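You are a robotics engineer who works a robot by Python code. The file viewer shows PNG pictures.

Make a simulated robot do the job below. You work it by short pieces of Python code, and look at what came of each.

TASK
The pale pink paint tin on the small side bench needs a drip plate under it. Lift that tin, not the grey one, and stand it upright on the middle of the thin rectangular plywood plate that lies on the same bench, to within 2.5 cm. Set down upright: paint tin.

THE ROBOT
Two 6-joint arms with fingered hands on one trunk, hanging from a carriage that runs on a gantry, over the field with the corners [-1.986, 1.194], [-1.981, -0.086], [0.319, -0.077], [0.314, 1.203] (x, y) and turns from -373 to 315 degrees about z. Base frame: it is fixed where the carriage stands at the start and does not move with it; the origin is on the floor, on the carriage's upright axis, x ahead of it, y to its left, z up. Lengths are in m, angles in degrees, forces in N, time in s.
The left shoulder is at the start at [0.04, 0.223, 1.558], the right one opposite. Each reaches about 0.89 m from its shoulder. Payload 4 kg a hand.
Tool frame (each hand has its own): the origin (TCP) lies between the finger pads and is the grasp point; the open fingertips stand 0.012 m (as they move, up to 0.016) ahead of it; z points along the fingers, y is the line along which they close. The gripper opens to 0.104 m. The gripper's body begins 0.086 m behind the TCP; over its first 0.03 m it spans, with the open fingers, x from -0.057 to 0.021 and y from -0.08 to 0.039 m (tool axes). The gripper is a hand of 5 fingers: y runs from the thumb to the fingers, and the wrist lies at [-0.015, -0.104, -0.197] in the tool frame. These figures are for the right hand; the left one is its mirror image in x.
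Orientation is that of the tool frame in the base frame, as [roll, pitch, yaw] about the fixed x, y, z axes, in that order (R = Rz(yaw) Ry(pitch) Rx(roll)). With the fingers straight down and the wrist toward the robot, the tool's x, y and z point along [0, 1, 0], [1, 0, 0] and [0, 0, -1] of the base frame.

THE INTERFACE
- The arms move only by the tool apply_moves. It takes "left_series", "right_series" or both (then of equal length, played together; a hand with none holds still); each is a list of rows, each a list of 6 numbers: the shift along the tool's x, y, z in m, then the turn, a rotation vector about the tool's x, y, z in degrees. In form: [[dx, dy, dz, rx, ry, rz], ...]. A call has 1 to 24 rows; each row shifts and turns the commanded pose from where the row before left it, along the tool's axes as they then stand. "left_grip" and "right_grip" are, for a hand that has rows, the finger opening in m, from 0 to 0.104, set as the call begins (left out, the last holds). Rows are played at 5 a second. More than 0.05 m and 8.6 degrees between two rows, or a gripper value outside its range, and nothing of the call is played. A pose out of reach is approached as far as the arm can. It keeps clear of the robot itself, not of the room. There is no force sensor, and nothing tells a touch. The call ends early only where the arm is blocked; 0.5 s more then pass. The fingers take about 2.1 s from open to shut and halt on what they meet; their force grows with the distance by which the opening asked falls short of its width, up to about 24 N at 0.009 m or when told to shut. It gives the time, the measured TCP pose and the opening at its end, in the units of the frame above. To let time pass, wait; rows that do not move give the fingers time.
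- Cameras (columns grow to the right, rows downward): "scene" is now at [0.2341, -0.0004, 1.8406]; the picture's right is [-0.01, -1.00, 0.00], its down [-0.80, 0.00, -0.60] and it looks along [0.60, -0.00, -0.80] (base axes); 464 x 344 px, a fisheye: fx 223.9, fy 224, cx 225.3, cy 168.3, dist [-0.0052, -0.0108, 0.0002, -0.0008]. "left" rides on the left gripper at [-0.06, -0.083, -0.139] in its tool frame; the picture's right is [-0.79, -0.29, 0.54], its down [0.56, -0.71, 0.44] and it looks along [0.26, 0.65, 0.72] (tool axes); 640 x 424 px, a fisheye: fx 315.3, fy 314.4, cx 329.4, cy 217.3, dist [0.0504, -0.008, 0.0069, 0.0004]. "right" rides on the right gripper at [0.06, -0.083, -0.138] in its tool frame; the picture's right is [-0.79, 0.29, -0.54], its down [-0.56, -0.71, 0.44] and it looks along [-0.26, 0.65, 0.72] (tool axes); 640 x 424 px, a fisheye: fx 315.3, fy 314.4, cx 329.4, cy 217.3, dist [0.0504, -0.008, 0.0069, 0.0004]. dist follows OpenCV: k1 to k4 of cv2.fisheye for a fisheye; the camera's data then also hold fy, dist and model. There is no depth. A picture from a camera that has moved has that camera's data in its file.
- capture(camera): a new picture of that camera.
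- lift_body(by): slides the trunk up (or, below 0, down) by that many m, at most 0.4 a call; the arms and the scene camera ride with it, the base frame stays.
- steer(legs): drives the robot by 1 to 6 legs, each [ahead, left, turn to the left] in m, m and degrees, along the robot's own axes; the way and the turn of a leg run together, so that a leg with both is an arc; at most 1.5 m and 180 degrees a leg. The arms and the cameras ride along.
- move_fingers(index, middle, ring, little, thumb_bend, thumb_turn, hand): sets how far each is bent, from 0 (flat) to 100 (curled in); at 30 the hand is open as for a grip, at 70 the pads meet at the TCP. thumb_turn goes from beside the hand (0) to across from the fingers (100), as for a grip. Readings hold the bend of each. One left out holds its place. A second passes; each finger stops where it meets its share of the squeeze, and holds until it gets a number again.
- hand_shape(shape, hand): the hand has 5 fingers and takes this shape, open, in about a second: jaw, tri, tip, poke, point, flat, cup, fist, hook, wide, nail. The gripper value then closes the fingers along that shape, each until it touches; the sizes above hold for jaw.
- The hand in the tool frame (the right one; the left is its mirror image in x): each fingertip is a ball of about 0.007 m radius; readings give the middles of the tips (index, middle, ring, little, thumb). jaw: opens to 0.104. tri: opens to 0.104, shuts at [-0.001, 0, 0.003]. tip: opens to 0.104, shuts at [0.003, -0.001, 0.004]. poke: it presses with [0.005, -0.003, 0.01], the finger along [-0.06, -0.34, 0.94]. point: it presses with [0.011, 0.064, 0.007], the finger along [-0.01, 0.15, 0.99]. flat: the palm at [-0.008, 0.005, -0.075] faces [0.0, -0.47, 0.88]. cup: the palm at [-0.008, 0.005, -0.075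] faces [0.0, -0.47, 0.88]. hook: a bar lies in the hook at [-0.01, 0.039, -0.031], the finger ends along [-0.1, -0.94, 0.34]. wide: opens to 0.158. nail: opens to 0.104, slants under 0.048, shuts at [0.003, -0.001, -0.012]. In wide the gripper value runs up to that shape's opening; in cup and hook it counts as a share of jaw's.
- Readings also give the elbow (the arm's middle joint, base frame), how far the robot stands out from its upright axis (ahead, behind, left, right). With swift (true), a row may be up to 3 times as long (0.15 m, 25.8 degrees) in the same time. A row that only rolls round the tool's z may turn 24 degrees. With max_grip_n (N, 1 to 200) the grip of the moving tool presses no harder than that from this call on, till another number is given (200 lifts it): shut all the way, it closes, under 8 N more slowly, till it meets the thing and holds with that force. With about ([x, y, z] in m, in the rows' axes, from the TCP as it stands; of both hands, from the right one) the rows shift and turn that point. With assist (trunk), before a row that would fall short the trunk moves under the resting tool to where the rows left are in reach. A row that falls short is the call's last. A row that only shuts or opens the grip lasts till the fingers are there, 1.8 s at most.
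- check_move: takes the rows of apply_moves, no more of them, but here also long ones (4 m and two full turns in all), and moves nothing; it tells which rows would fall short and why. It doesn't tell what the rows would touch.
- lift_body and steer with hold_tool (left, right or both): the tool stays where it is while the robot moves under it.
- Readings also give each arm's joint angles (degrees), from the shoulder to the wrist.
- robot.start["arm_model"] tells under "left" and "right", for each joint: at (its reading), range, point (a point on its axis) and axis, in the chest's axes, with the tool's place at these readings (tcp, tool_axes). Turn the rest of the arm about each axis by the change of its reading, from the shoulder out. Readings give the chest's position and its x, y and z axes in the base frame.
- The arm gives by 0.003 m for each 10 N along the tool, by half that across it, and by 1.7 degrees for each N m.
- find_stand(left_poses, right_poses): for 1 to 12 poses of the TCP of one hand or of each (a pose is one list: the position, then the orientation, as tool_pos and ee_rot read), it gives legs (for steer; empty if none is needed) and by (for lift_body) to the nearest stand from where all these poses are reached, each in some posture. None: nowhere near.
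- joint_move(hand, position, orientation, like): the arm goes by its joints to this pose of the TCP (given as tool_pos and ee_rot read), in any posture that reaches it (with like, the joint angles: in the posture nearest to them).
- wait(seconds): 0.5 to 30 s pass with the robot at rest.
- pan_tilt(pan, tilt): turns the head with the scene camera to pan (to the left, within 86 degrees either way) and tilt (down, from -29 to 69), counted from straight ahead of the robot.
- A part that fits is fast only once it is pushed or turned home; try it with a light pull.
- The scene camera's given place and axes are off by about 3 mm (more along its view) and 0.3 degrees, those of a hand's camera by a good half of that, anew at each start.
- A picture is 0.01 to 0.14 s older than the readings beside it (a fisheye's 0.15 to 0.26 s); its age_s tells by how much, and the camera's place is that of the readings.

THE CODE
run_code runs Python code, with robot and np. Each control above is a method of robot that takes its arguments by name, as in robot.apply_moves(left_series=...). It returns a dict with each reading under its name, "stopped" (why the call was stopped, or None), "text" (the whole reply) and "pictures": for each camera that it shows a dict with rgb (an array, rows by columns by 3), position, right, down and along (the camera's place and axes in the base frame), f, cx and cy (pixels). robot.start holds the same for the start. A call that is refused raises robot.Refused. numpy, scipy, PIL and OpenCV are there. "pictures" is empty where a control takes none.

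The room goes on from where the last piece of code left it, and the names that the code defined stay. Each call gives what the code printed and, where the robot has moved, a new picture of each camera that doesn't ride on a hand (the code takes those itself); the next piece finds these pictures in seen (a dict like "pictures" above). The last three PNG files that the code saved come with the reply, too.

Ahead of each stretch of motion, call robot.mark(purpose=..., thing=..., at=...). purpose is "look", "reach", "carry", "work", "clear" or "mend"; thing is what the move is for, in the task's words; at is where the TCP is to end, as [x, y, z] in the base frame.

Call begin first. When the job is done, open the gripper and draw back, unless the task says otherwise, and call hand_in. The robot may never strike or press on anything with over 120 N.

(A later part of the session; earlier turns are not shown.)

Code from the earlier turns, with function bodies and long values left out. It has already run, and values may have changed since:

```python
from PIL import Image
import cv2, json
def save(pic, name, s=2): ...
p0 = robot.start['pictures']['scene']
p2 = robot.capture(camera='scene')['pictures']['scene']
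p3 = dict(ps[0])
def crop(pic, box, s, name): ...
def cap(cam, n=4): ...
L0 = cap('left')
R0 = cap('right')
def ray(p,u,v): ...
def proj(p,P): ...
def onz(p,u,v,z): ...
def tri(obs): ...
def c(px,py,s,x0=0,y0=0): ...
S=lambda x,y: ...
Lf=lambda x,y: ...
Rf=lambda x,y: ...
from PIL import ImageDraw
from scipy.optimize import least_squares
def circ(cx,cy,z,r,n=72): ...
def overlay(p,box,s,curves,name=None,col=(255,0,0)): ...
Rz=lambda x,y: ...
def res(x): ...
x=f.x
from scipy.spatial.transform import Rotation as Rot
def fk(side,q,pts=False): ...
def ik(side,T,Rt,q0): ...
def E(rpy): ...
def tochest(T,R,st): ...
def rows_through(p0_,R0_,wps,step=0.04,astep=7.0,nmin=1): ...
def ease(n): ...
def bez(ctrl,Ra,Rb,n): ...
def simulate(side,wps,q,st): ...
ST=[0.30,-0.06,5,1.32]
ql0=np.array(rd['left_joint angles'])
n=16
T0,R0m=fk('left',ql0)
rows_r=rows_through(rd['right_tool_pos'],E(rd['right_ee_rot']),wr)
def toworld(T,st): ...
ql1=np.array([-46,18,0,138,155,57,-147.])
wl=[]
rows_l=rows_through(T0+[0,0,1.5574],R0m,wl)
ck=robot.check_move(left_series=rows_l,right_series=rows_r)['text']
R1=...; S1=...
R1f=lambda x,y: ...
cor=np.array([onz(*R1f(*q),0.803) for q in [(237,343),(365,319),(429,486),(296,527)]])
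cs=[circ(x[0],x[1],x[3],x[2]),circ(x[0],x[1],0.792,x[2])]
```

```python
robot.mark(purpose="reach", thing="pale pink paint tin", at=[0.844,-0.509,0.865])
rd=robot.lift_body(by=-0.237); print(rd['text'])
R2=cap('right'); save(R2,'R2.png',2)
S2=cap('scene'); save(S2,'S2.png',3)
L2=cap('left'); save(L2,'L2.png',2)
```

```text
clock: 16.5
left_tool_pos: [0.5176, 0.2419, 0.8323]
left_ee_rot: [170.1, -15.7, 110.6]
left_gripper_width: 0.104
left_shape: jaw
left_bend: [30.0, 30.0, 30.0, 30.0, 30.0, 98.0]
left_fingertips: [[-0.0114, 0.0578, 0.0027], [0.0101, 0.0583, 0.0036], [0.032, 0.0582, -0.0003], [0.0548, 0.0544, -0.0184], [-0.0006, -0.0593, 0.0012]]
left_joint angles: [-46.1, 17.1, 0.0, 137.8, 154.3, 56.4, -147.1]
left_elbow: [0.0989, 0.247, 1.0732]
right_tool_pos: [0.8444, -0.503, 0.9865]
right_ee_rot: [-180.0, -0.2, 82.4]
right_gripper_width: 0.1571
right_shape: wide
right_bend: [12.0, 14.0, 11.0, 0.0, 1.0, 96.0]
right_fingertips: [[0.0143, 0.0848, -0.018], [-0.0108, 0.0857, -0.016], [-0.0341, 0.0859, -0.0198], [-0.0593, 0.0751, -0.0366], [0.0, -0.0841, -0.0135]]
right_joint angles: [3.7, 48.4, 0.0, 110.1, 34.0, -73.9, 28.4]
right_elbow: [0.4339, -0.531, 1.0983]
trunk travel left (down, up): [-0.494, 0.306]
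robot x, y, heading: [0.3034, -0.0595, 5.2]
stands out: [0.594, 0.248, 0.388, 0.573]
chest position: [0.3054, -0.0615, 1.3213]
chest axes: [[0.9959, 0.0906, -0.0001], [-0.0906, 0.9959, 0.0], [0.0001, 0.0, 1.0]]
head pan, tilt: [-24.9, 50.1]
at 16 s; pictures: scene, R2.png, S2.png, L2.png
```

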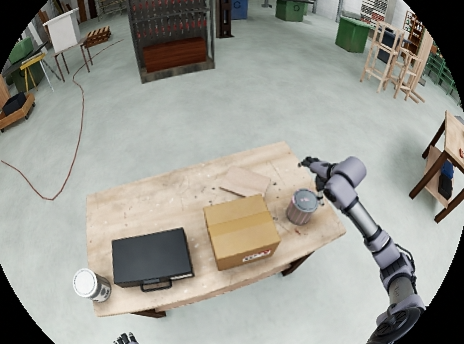

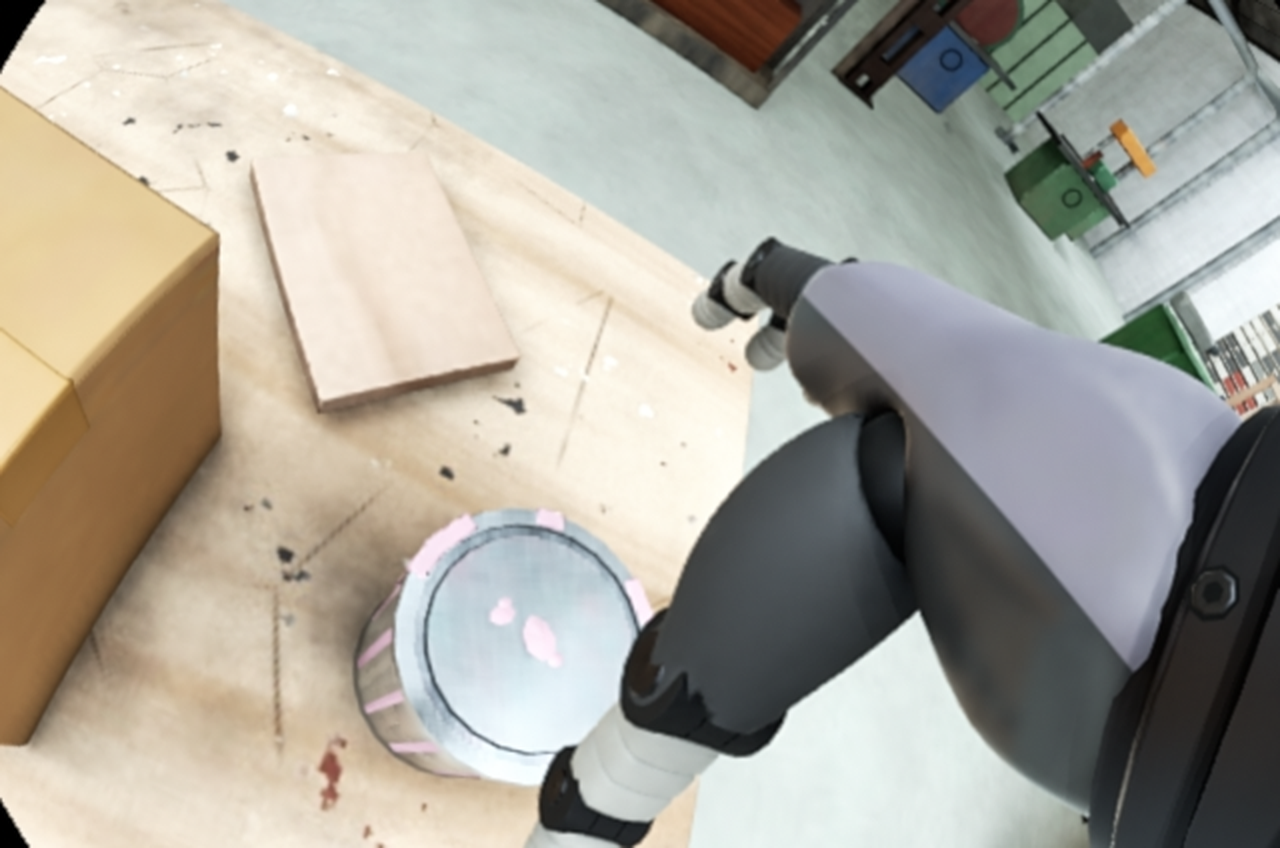

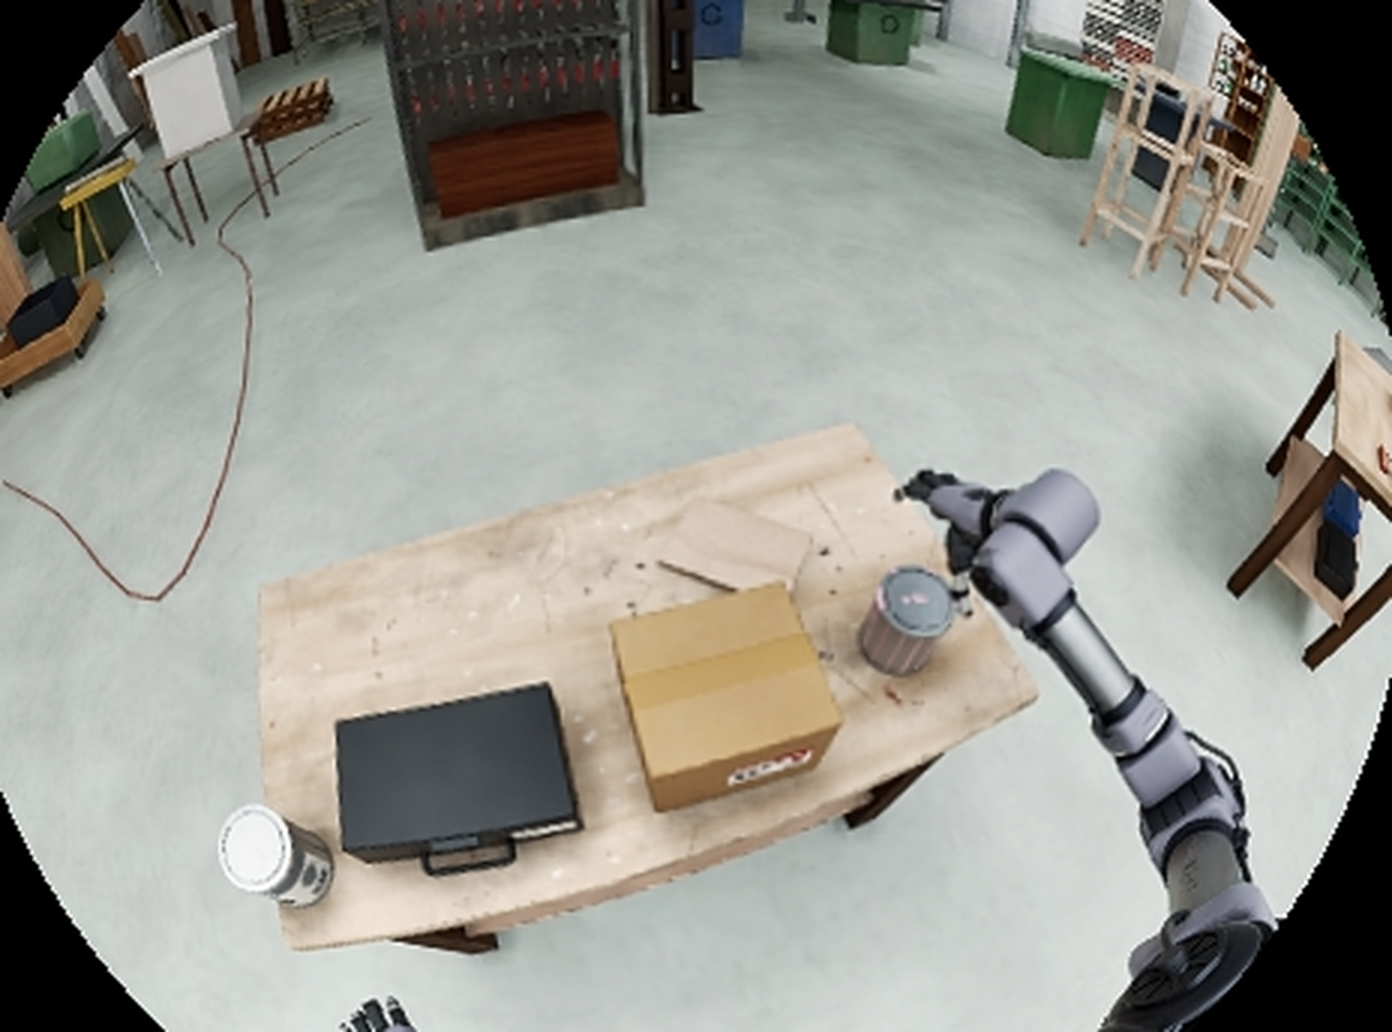

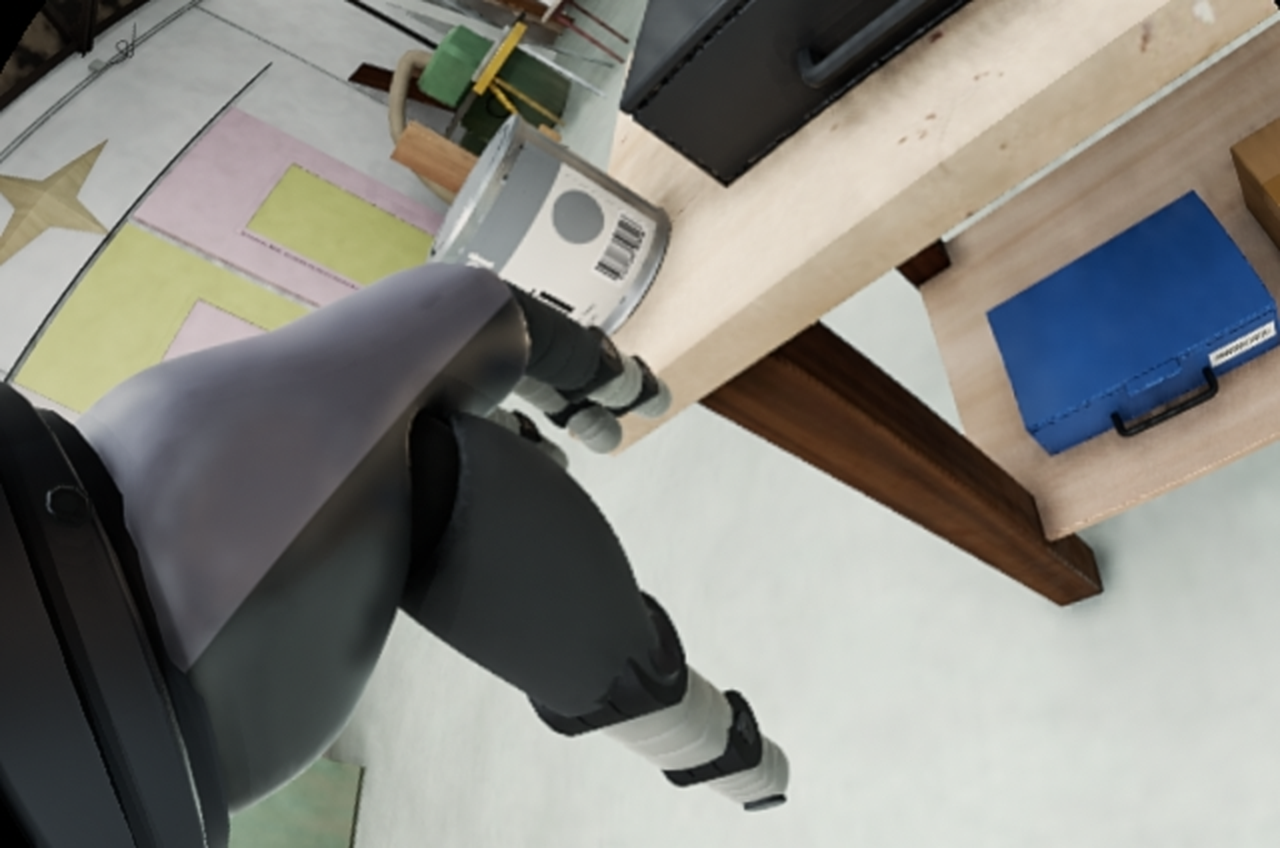

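```python
R2f=lambda x,y:(R2,)+c(x,y,2)
S2f=lambda x,y:(S2,)+c(x,y,3)
S1f=lambda x,y:(S1,)+c(x,y,3)
print('dark spot',tri([R1f(279,629),R2f(286,554)]), tri([R2f(286,554),S2f(827,656)]))
print('dark spot2',tri([R1f(381,570),R2f(447,472)]), tri([R2f(447,472),S2f(832,592)]))
print('dark spot3',tri([R1f(431,517),R2f(516,405)]), tri([R2f(516,405),S2f(824,551)]))
print('dark spot4',tri([R1f(223,333),R2f(232,156)]))
print('stain',tri([R1f(307,762),R2f(331,768)]))
for a,b in zip([(237,343),(365,319),(429,486),(296,527)],[(252,157),(425,153),(519,357),(321,402)]): print('corner',tri([R1f(*a),R2f(*b)]))
print('pink blob',tri([R2f(540,638),S2f(918,599),Rz(712,607)]))
print('pink blob small',tri([R2f(502,611),Rz(675,560)]))
crop(R2,(165,240,345,410),6,'a.png')
crop(S2,(275,175,330,235),16,'b.png')
crop(R2,(110,60,275,220),6,'c.png')
```

```text
dark spot (array([ 0.8664, -0.3985,  0.7814]), [0.0005, 0.0005]) (array([ 0.8567, -0.401 ,  0.8034]), [0.0034, 0.0034])
dark spot2 (array([ 0.9578, -0.4611,  0.7767]), [0.0001, 0.0001]) (array([ 0.9481, -0.4594,  0.7946]), [0.0001, 0.0001])
dark spot3 (array([ 1.0316, -0.4856,  0.7719]), [0.0, 0.0]) (array([ 1.0193, -0.4832,  0.791 ]), [0.0014, 0.0014])
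dark spot4 (array([ 1.1018, -0.2049,  0.7775]), [0.0001, 0.0001])
stain (array([ 0.7723, -0.4642,  0.7513]), [0.0011, 0.0011])
corner (array([ 1.0848, -0.2336,  0.8042]), [0.0002, 0.0002])
corner (array([ 1.1911, -0.3268,  0.796 ]), [0.0, 0.0])
corner (array([ 1.0481, -0.4697,  0.7993]), [0.0005, 0.0005])
corner (array([ 0.9569, -0.3734,  0.7835]), [0.0001, 0.0001])
pink blob (array([ 0.8425, -0.5074,  0.9009]), [0.0011, 0.0037, 0.004])
pink blob small (array([ 0.8481, -0.4891,  0.9   ]), [0.0012, 0.0012])
at 16 s; pictures: a.png, b.png, c.png
```

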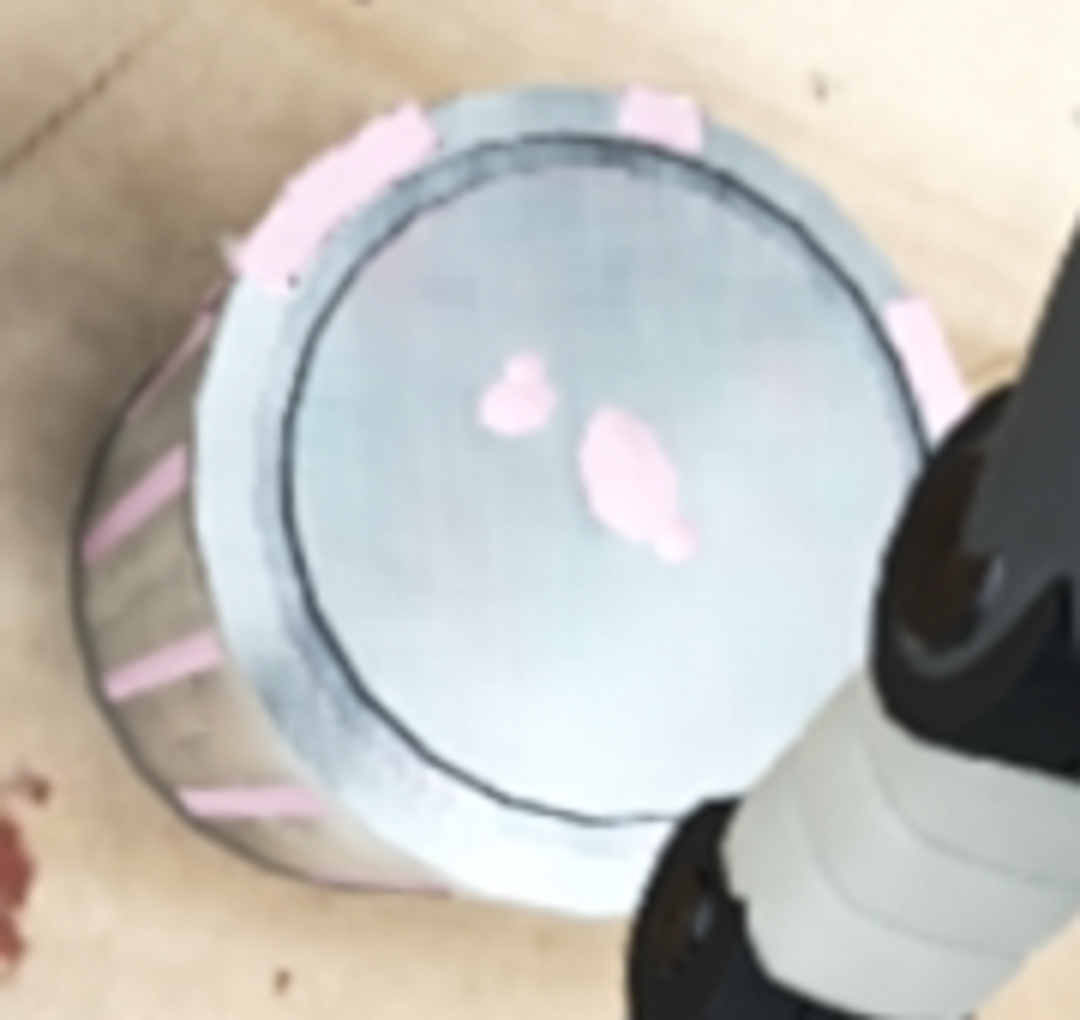

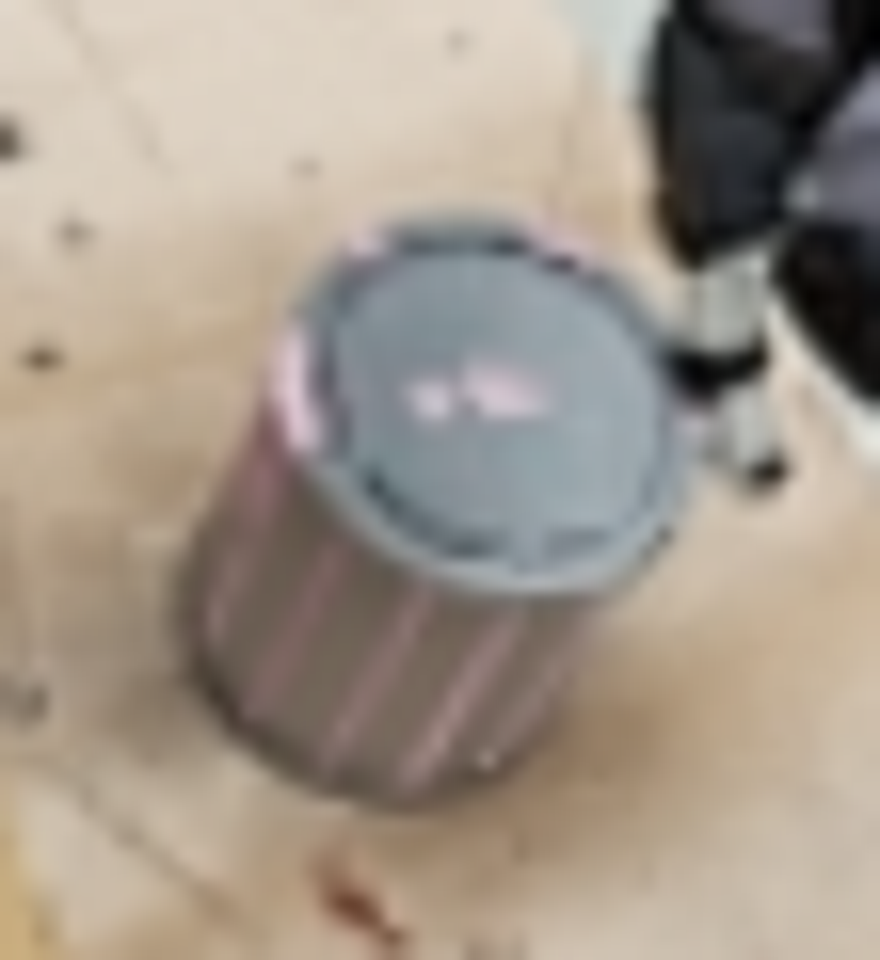

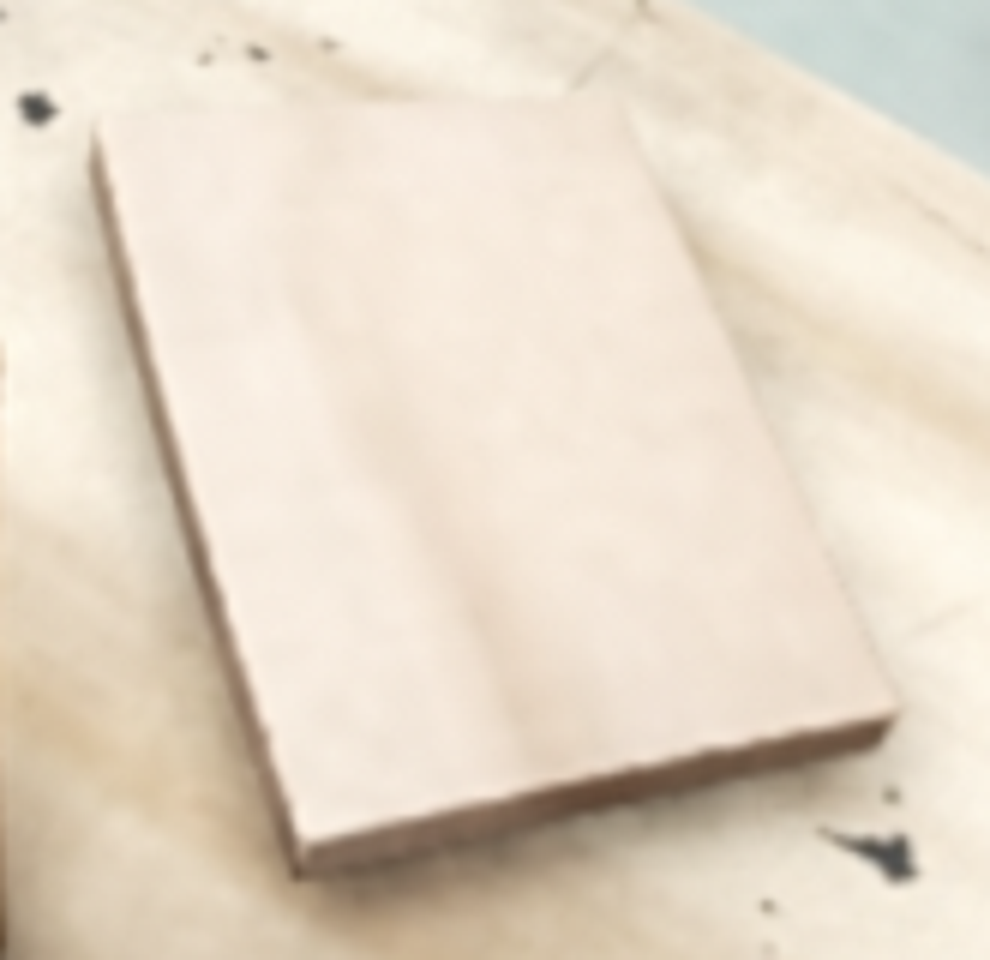

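```python
R2a=lambda x,y:(R2,)+c(x,y,6,165,240)
R2c=lambda x,y:(R2,)+c(x,y,6,110,60)
S2b=lambda x,y:(S2,)+c(x,y,16,275,175)
R1b=lambda x,y:(R1,)+c(x,y,8,105,145)
R1a=lambda x,y:(R1,)+c(x,y,9,150,295)
for p,nm in ((p0,'s'),(p3,'s'),(S1,'s'),(S2,'s'),(R0,'r'),(R1,'r'),(R2,'r'),(L0,'l'),(L2,'l')): p['cam']=nm
PT={ # name:(on bench?, observations)
'spot1':(1,[R1f(279,629),R2f(286,554),Rz(210,588),S2b(28,702)]),
'spot2':(1,[R1f(381,570),R2f(447,472),Rz(432,582),S2b(42,357)]),
'spot3':(1,[R1b(885,912),R2c(888,857),S2b(3,142),S(613,365)]),
'spot4':(1,[R1b(54,174),R2c(37,107),S2f(641,563),S1f(646,640)]),
'spot5':(1,[R1b(845,1045),R2f(505,451),S2b(73,232)]),
'spot6':(1,[R1a(681,133),R2a(820,88),S2b(305,166)]),
'stain':(1,[R1f(307,762),R2f(331,768),Rz(290,880),Lf(1245,116),S2b(355,905),S(768,655)]),
'boxFRb':(1,[R1f(125,746),R2f(27,745),Rf(557,245),Lf(1174,255),S(602,808)]),
'boxFLb':(1,[S(258,912),Lf(897,424),Rf(408,130),S2f(657,811)]),
'corner':(1,[R1f(639,418),Rz(945,570),S(682,85),S2f(851,423),S1f(832,505)]),
'boxBRt':(0,[R1f(225,483),R2f(219,235),Rz(385,42),S(490,405),S2f(782,581)]),
'blob':(0,[R2a(630,473),S2b(497,390),Rz(712,607)]),
'blob2':(0,[R2a(517,402),S2b(428,400),Rz(675,560)]),
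'pN':(2,[R1b(345,950),R2c(303,848),Rz(250,405)]),
'pR':(2,[R1b(879,784),R2c(900,711),Rz(535,460),S2f(813,536)]),
'pL':(2,[R1b(107,210),R2c(97,110),S2f(659,561)]),
'pT':(2,[R1b(621,116),R2c(622,97),S2f(698,499)]),
'pNb':(1,[R2c(295,880),Rz(240,432)]),
'pRb':(1,[R2c(882,746),Rz(520,478)]),
}
names=list(PT)
def adj(p,d):
    M=np.array([p['right'],p['down'],p['along']]).T; M2=M@Rot.from_rotvec(d[3:]).as_matrix()
    q=dict(p); q['position']=np.array(p['position'])+M@d[:3]; q['right'],q['down'],q['along']=M2.T; return q
ci={'s':0,'r':1,'l':2}
views=[p0,p3,S1,S2,R0,R1,R2,L0]; vi={id(p):i for i,p in enumerate(views)}
def unpack(v):
    return v[:18].reshape(3,6), v[18:18+6*len(views)].reshape(-1,6), v[18+6*len(views)], v[19+6*len(views)], v[20+6*len(views):].reshape(-1,3)
def resid(v):
    D,V,zb,zp,X=unpack(v); out=[]
    A=[adj(p,D[ci[p['cam']]]+V[i]) for i,p in enumerate(views)]
    for nme,P in zip(names,X):
        k,obs=PT[nme]
        for p,u,w in obs: out+=list((proj(A[vi[id(p)]],P)[0]-[u,w])/0.5)
        if k==1: out.append((P[2]-zb)/0.0005)
        if k==2: out.append((P[2]-zp)/0.0005)
    sg=np.array([[.003,.003,.005]+[np.radians(.3)]*3,[.002]*3+[np.radians(.2)]*3,[.002]*3+[np.radians(.2)]*3])
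    return np.r_[out,(D/sg).ravel(),(V/np.array([.001]*3+[np.radians(.1)]*3)).ravel()]
v0=np.r_[np.zeros(18+6*len(views)),0.787,0.80,np.array([tri(PT[k][1])[0] for k in names]).ravel()]
sol=least_squares(resid,v0,loss='soft_l1'); D,V,zb,zp,X=unpack(sol.x)
print('bench',zb,'plate',zp,'rms',np.sqrt(np.mean(sol.fun**2))); print(D[:,:3],np.degrees(D[:,3:]))
for k,P in zip(names,X): print(k,P)
Xd=dict(zip(names,X)); cor=np.array([Xd[k] for k in ('pL','pT','pR','pN')]); print('plate mid',cor.mean(0),np.linalg.norm(cor-np.roll(cor,1,0),axis=1))
AV={id(p):adj(p,D[ci[p['cam']]]+V[i]) for i,p in enumerate(views)}
top=[R2a(*q) for q in [(197,400),(195,520),(222,650),(320,800),(460,893),(600,915),(545,86),(460,97),(770,150),(880,255)]]+[Rz(*q) for q in [(562,500),(570,565),(610,655),(700,730),(800,765),(850,715),(815,620),(740,530),(650,470)]]+[R1a(*q) for q in [(152,450),(175,600),(330,765),(520,812),(730,725),(830,480),(780,285),(640,155),(450,117)]]+[S2b(*q) for q in [(450,212),(300,300),(330,500),(520,595),(640,560),(610,262)]]
bot=[R2a(*q) for q in [(72,570),(95,690),(180,815),(300,880),(105,440)]]+[Rz(326,750),Rz(335,825),Rz(380,890),Rz(450,955)]+[S2b(*q) for q in [(178,640),(230,735),(400,808)]]
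def res(x):
    out=[]
    for pts,z,r_ in ((top,x[3],x[2]),(bot,zb+0.002,x[2])):
        for p,u,v in pts:
            uv=proj(AV[id(p)],circ(x[0],x[1],z,r_,2000)); out.append(np.min(np.hypot(uv[:,0]-u,uv[:,1]-v)))
    return out
f=least_squares(res,[0.843,-0.507,0.054,0.90],diff_step=3e-4); print(f.x,np.round(f.fun,1)); x=f.x
cs=[circ(x[0],x[1],x[3],x[2]),circ(x[0],x[1],zb,x[2])]
overlay(AV[id(R2)],(165,240,345,410),5,cs,'a.png')
```

```text
bench 0.7826217403858227 plate 0.7988497577649449 rms 3.2475794653536116
[[-0.0011  0.0004 -0.0026]
 [ 0.0015  0.0011  0.0003]
 [-0.0008  0.0003  0.0007]] [[-0.0246  0.0268  0.1575]
 [-0.3073  0.2095 -0.0266]
 [-0.0973 -0.1359 -0.0433]]
spot1 [ 0.8642 -0.4023  0.7826]
spot2 [ 0.953  -0.4648  0.7826]
spot3 [ 1.0221 -0.4889  0.7825]
spot4 [ 1.096  -0.2136  0.7825]
spot5 [ 0.9861 -0.4934  0.7826]
spot6 [ 0.9783 -0.569   0.7827]
stain [ 0.77   -0.4658  0.7826]
boxFRb [ 0.7193 -0.3246  0.7827]
boxFLb [ 0.7373 -0.1145  0.7826]
corner [ 1.2652 -0.6761  0.7826]
boxBRt [ 0.908  -0.3377  0.9426]
blob [ 0.8434 -0.5123  0.8979]
blob2 [ 0.8458 -0.4944  0.9001]
pN [ 0.9472 -0.3803  0.7987]
pR [ 1.0464 -0.4751  0.7988]
pL [ 1.0865 -0.2369  0.799 ]
pT [ 1.1858 -0.3342  0.7989]
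pNb [ 0.9483 -0.38    0.7827]
pRb [ 1.0488 -0.477   0.7827]
plate mid [ 1.0665 -0.3566  0.7988] [0.1999 0.139  0.1983 0.1372]
[ 0.8415 -0.5116  0.0559  0.8965] [0.4 0.7 0.4 0.8 0.6 0.9 0.  0.2 0.1 0.4 0.9 0.4 1.4 0.5 0.5 0.1 0.1 0.3
 0.5 0.7 0.3 0.2 0.1 0.2 0.2 0.5 0.5 0.2 0.  0.3 0.3 0.3 0.3 0.1 0.2 0.2
 0.1 0.4 0.  0.1 0.7 0.3 0.6 0.2 0.2 0.1]
at 16 s; pictures: a.png
```

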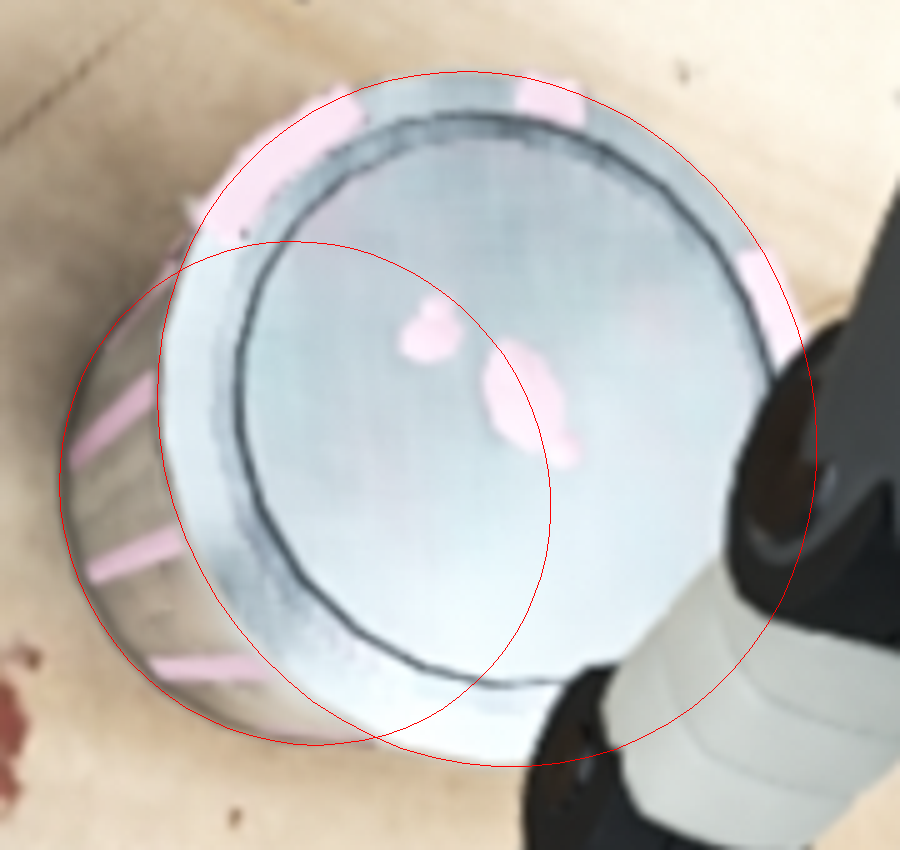

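```python
for nme,P in zip(names,X):
    rr=[np.round(np.linalg.norm(proj(AV[id(p)],P)[0]-[u,w]),1) for p,u,w in PT[nme][1]]
    if max(rr)>1.2: print(nme,rr)
print(sol.status,sol.nfev)
import matplotlib; matplotlib.use('Agg'); import matplotlib.pyplot as plt
def toolplane(p,Tt,Rt,xp):
    ys=np.arange(-0.11,0.11,0.0004); zs=np.arange(-0.11,0.03,0.0004)
    Y,Z=np.meshgrid(ys,zs); P=np.stack([np.full(Y.size,xp),Y.ravel(),Z.ravel()],1)@Rt.T+Tt
    uv=proj(p,P).astype(np.float32).reshape(*Y.shape,2)
    return cv2.remap(p['rgb'],uv[...,0],uv[...,1],cv2.INTER_LINEAR),[ys[0],ys[-1],zs[-1],zs[0]]
fig,ax=plt.subplots(2,2,figsize=(16,11))
for i,(p,Tt,Rt) in enumerate(((R0,np.array(robot.start['right_tool_pos']),E(robot.start['right_ee_rot'])),(R2,np.array(rd['right_tool_pos']),E(rd['right_ee_rot'])))):
    for j,xp in enumerate((0.0,0.012)):
        im,ex=toolplane(p,Tt,Rt,xp); ax[i,j].imshow(im,extent=ex); ax[i,j].grid(alpha=.3); ax[i,j].axvline(0.056,c='r'); ax[i,j].axvline(-0.056,c='r')
plt.tight_layout(); plt.savefig('a.png',dpi=80)
```

```text
spot1 [np.float64(0.5), np.float64(0.3), np.float64(0.5), np.float64(2.7)]
spot6 [np.float64(23.5), np.float64(0.6), np.float64(0.7)]
stain [np.float64(0.8), np.float64(1.7), np.float64(0.6), np.float64(0.3), np.float64(0.1), np.float64(0.2)]
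pN [np.float64(1.2), np.float64(0.4), np.float64(1.4)]
pT [np.float64(0.3), np.float64(0.3), np.float64(1.6)]
2 38
Traceback (most recent call last):
  File "code17", line 6, in <module>
    import matplotlib; matplotlib.use('Agg'); import matplotlib.pyplot as plt
    ^^^^^^^^^^^^^^^^^
ModuleNotFoundError: No module named 'matplotlib'
at 16 s; pictures: none, as the robot has not moved
```

```python
PT['spot6']=(1,PT['spot6'][1][1:])
sol=least_squares(resid,sol.x,loss='soft_l1'); D,V,zb,zp,X=unpack(sol.x)
Xd=dict(zip(names,X)); cor=np.array([Xd[k] for k in ('pL','pT','pR','pN')])
print('bench',zb,'plate',zp,'mid',cor.mean(0),'rms',np.sqrt(np.mean(sol.fun**2)))
AV={id(p):adj(p,D[ci[p['cam']]]+V[i]) for i,p in enumerate(views)}
f=least_squares(res,x,diff_step=3e-4); x=f.x; print('tin',x)
def toolplane(p,Tt,Rt,xp):
    ys=np.arange(-0.11,0.11,0.0004); zs=np.arange(-0.11,0.03,0.0004)
    Y,Z=np.meshgrid(ys,zs); P=np.stack([np.full(Y.size,xp),Y.ravel(),Z.ravel()],1)@Rt.T+Tt
    uv=proj(p,P).astype(np.float32).reshape(*Y.shape,2)
    im=Image.fromarray(cv2.remap(p['rgb'],uv[...,0],uv[...,1],cv2.INTER_LINEAR)); d=ImageDraw.Draw(im)
    for y in (-0.056,0.056): d.line([((y+.11)/.0004,0),((y+.11)/.0004,400)],fill=(255,0,0))
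    for z in (0,-0.02,-0.04,-0.06): d.line([(0,(z+.11)/.0004),(600,(z+.11)/.0004)],fill=(0,160,0))
    return np.array(im)
ims=[[toolplane(p,Tt,Rt,xp) for xp in (0.0,0.012)] for p,Tt,Rt in ((R0,np.array(robot.start['right_tool_pos']),E(robot.start['right_ee_rot'])),(R2,np.array(rd['right_tool_pos']),E(rd['right_ee_rot'])))]
Image.fromarray(np.vstack([np.hstack(r_) for r_ in ims])).resize((1650,1050)).save('a.png')
```

```text
bench 0.7822843497253519 plate 0.799014856745512 mid [ 1.0665 -0.357   0.799 ] rms 0.745549294189938
tin [ 0.8416 -0.512   0.0559  0.8965]
at 16 s; pictures: a.png
```

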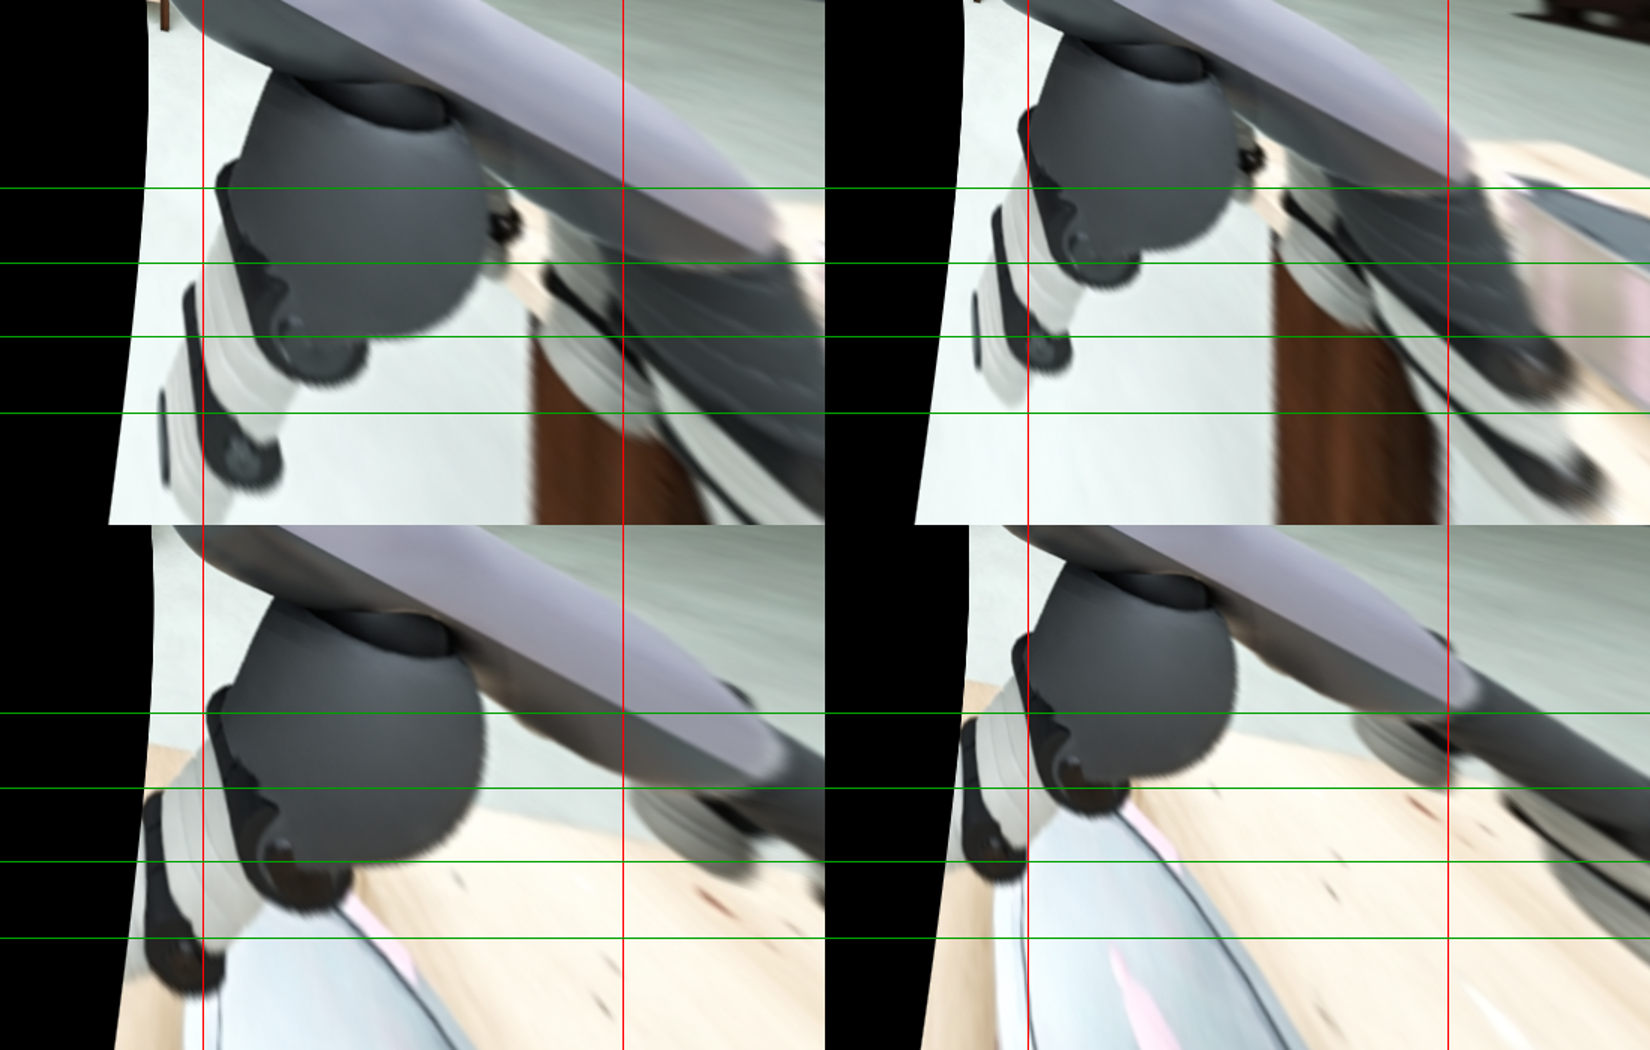

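```python
TR0=(np.array(robot.start['right_tool_pos']),E(robot.start['right_ee_rot'])); TR2=(np.array(rd['right_tool_pos']),E(rd['right_ee_rot']))
def tipsW(TR,tips): return [(TR[0]+TR[1]@np.array(t))[None] for t in tips]
a=overlay(AV[id(R0)],(245,180,465,424),4,tipsW(TR0,robot.start['right_fingertips'])); b=overlay(AV[id(R2)],(245,180,465,424),4,tipsW(TR2,rd['right_fingertips']))
Image.fromarray(np.hstack([np.array(a),np.array(b)])).save('a.png')
a=overlay(p2,(220,230,300,290),9,tipsW(TR0,robot.start['right_fingertips'])); b=overlay(p3,(295,230,375,290),9,tipsW(TR0,robot.start['right_fingertips']))
c1=overlay(p0,(325,260,405,320),9,tipsW(TR0,robot.start['right_fingertips'])); d1=overlay(S1,(290,150,370,210),9,tipsW((TR2[0]+[0.0008,0.0008,0.2376],TR2[1]),rd['right_fingertips']))
Image.fromarray(np.vstack([np.hstack([np.array(a),np.array(b)]),np.hstack([np.array(c1),np.array(d1)])])).save('b.png')
a=overlay(AV[id(R0)],(305,105,445,245),6,tipsW(TR0,robot.start['right_fingertips'])); b=overlay(AV[id(R2)],(305,105,445,245),6,tipsW(TR2,rd['right_fingertips']))
Image.fromarray(np.hstack([np.array(a),np.array(b)])).save('c.png')
```

```text
at 16 s; pictures: a.png, b.png, c.png
```

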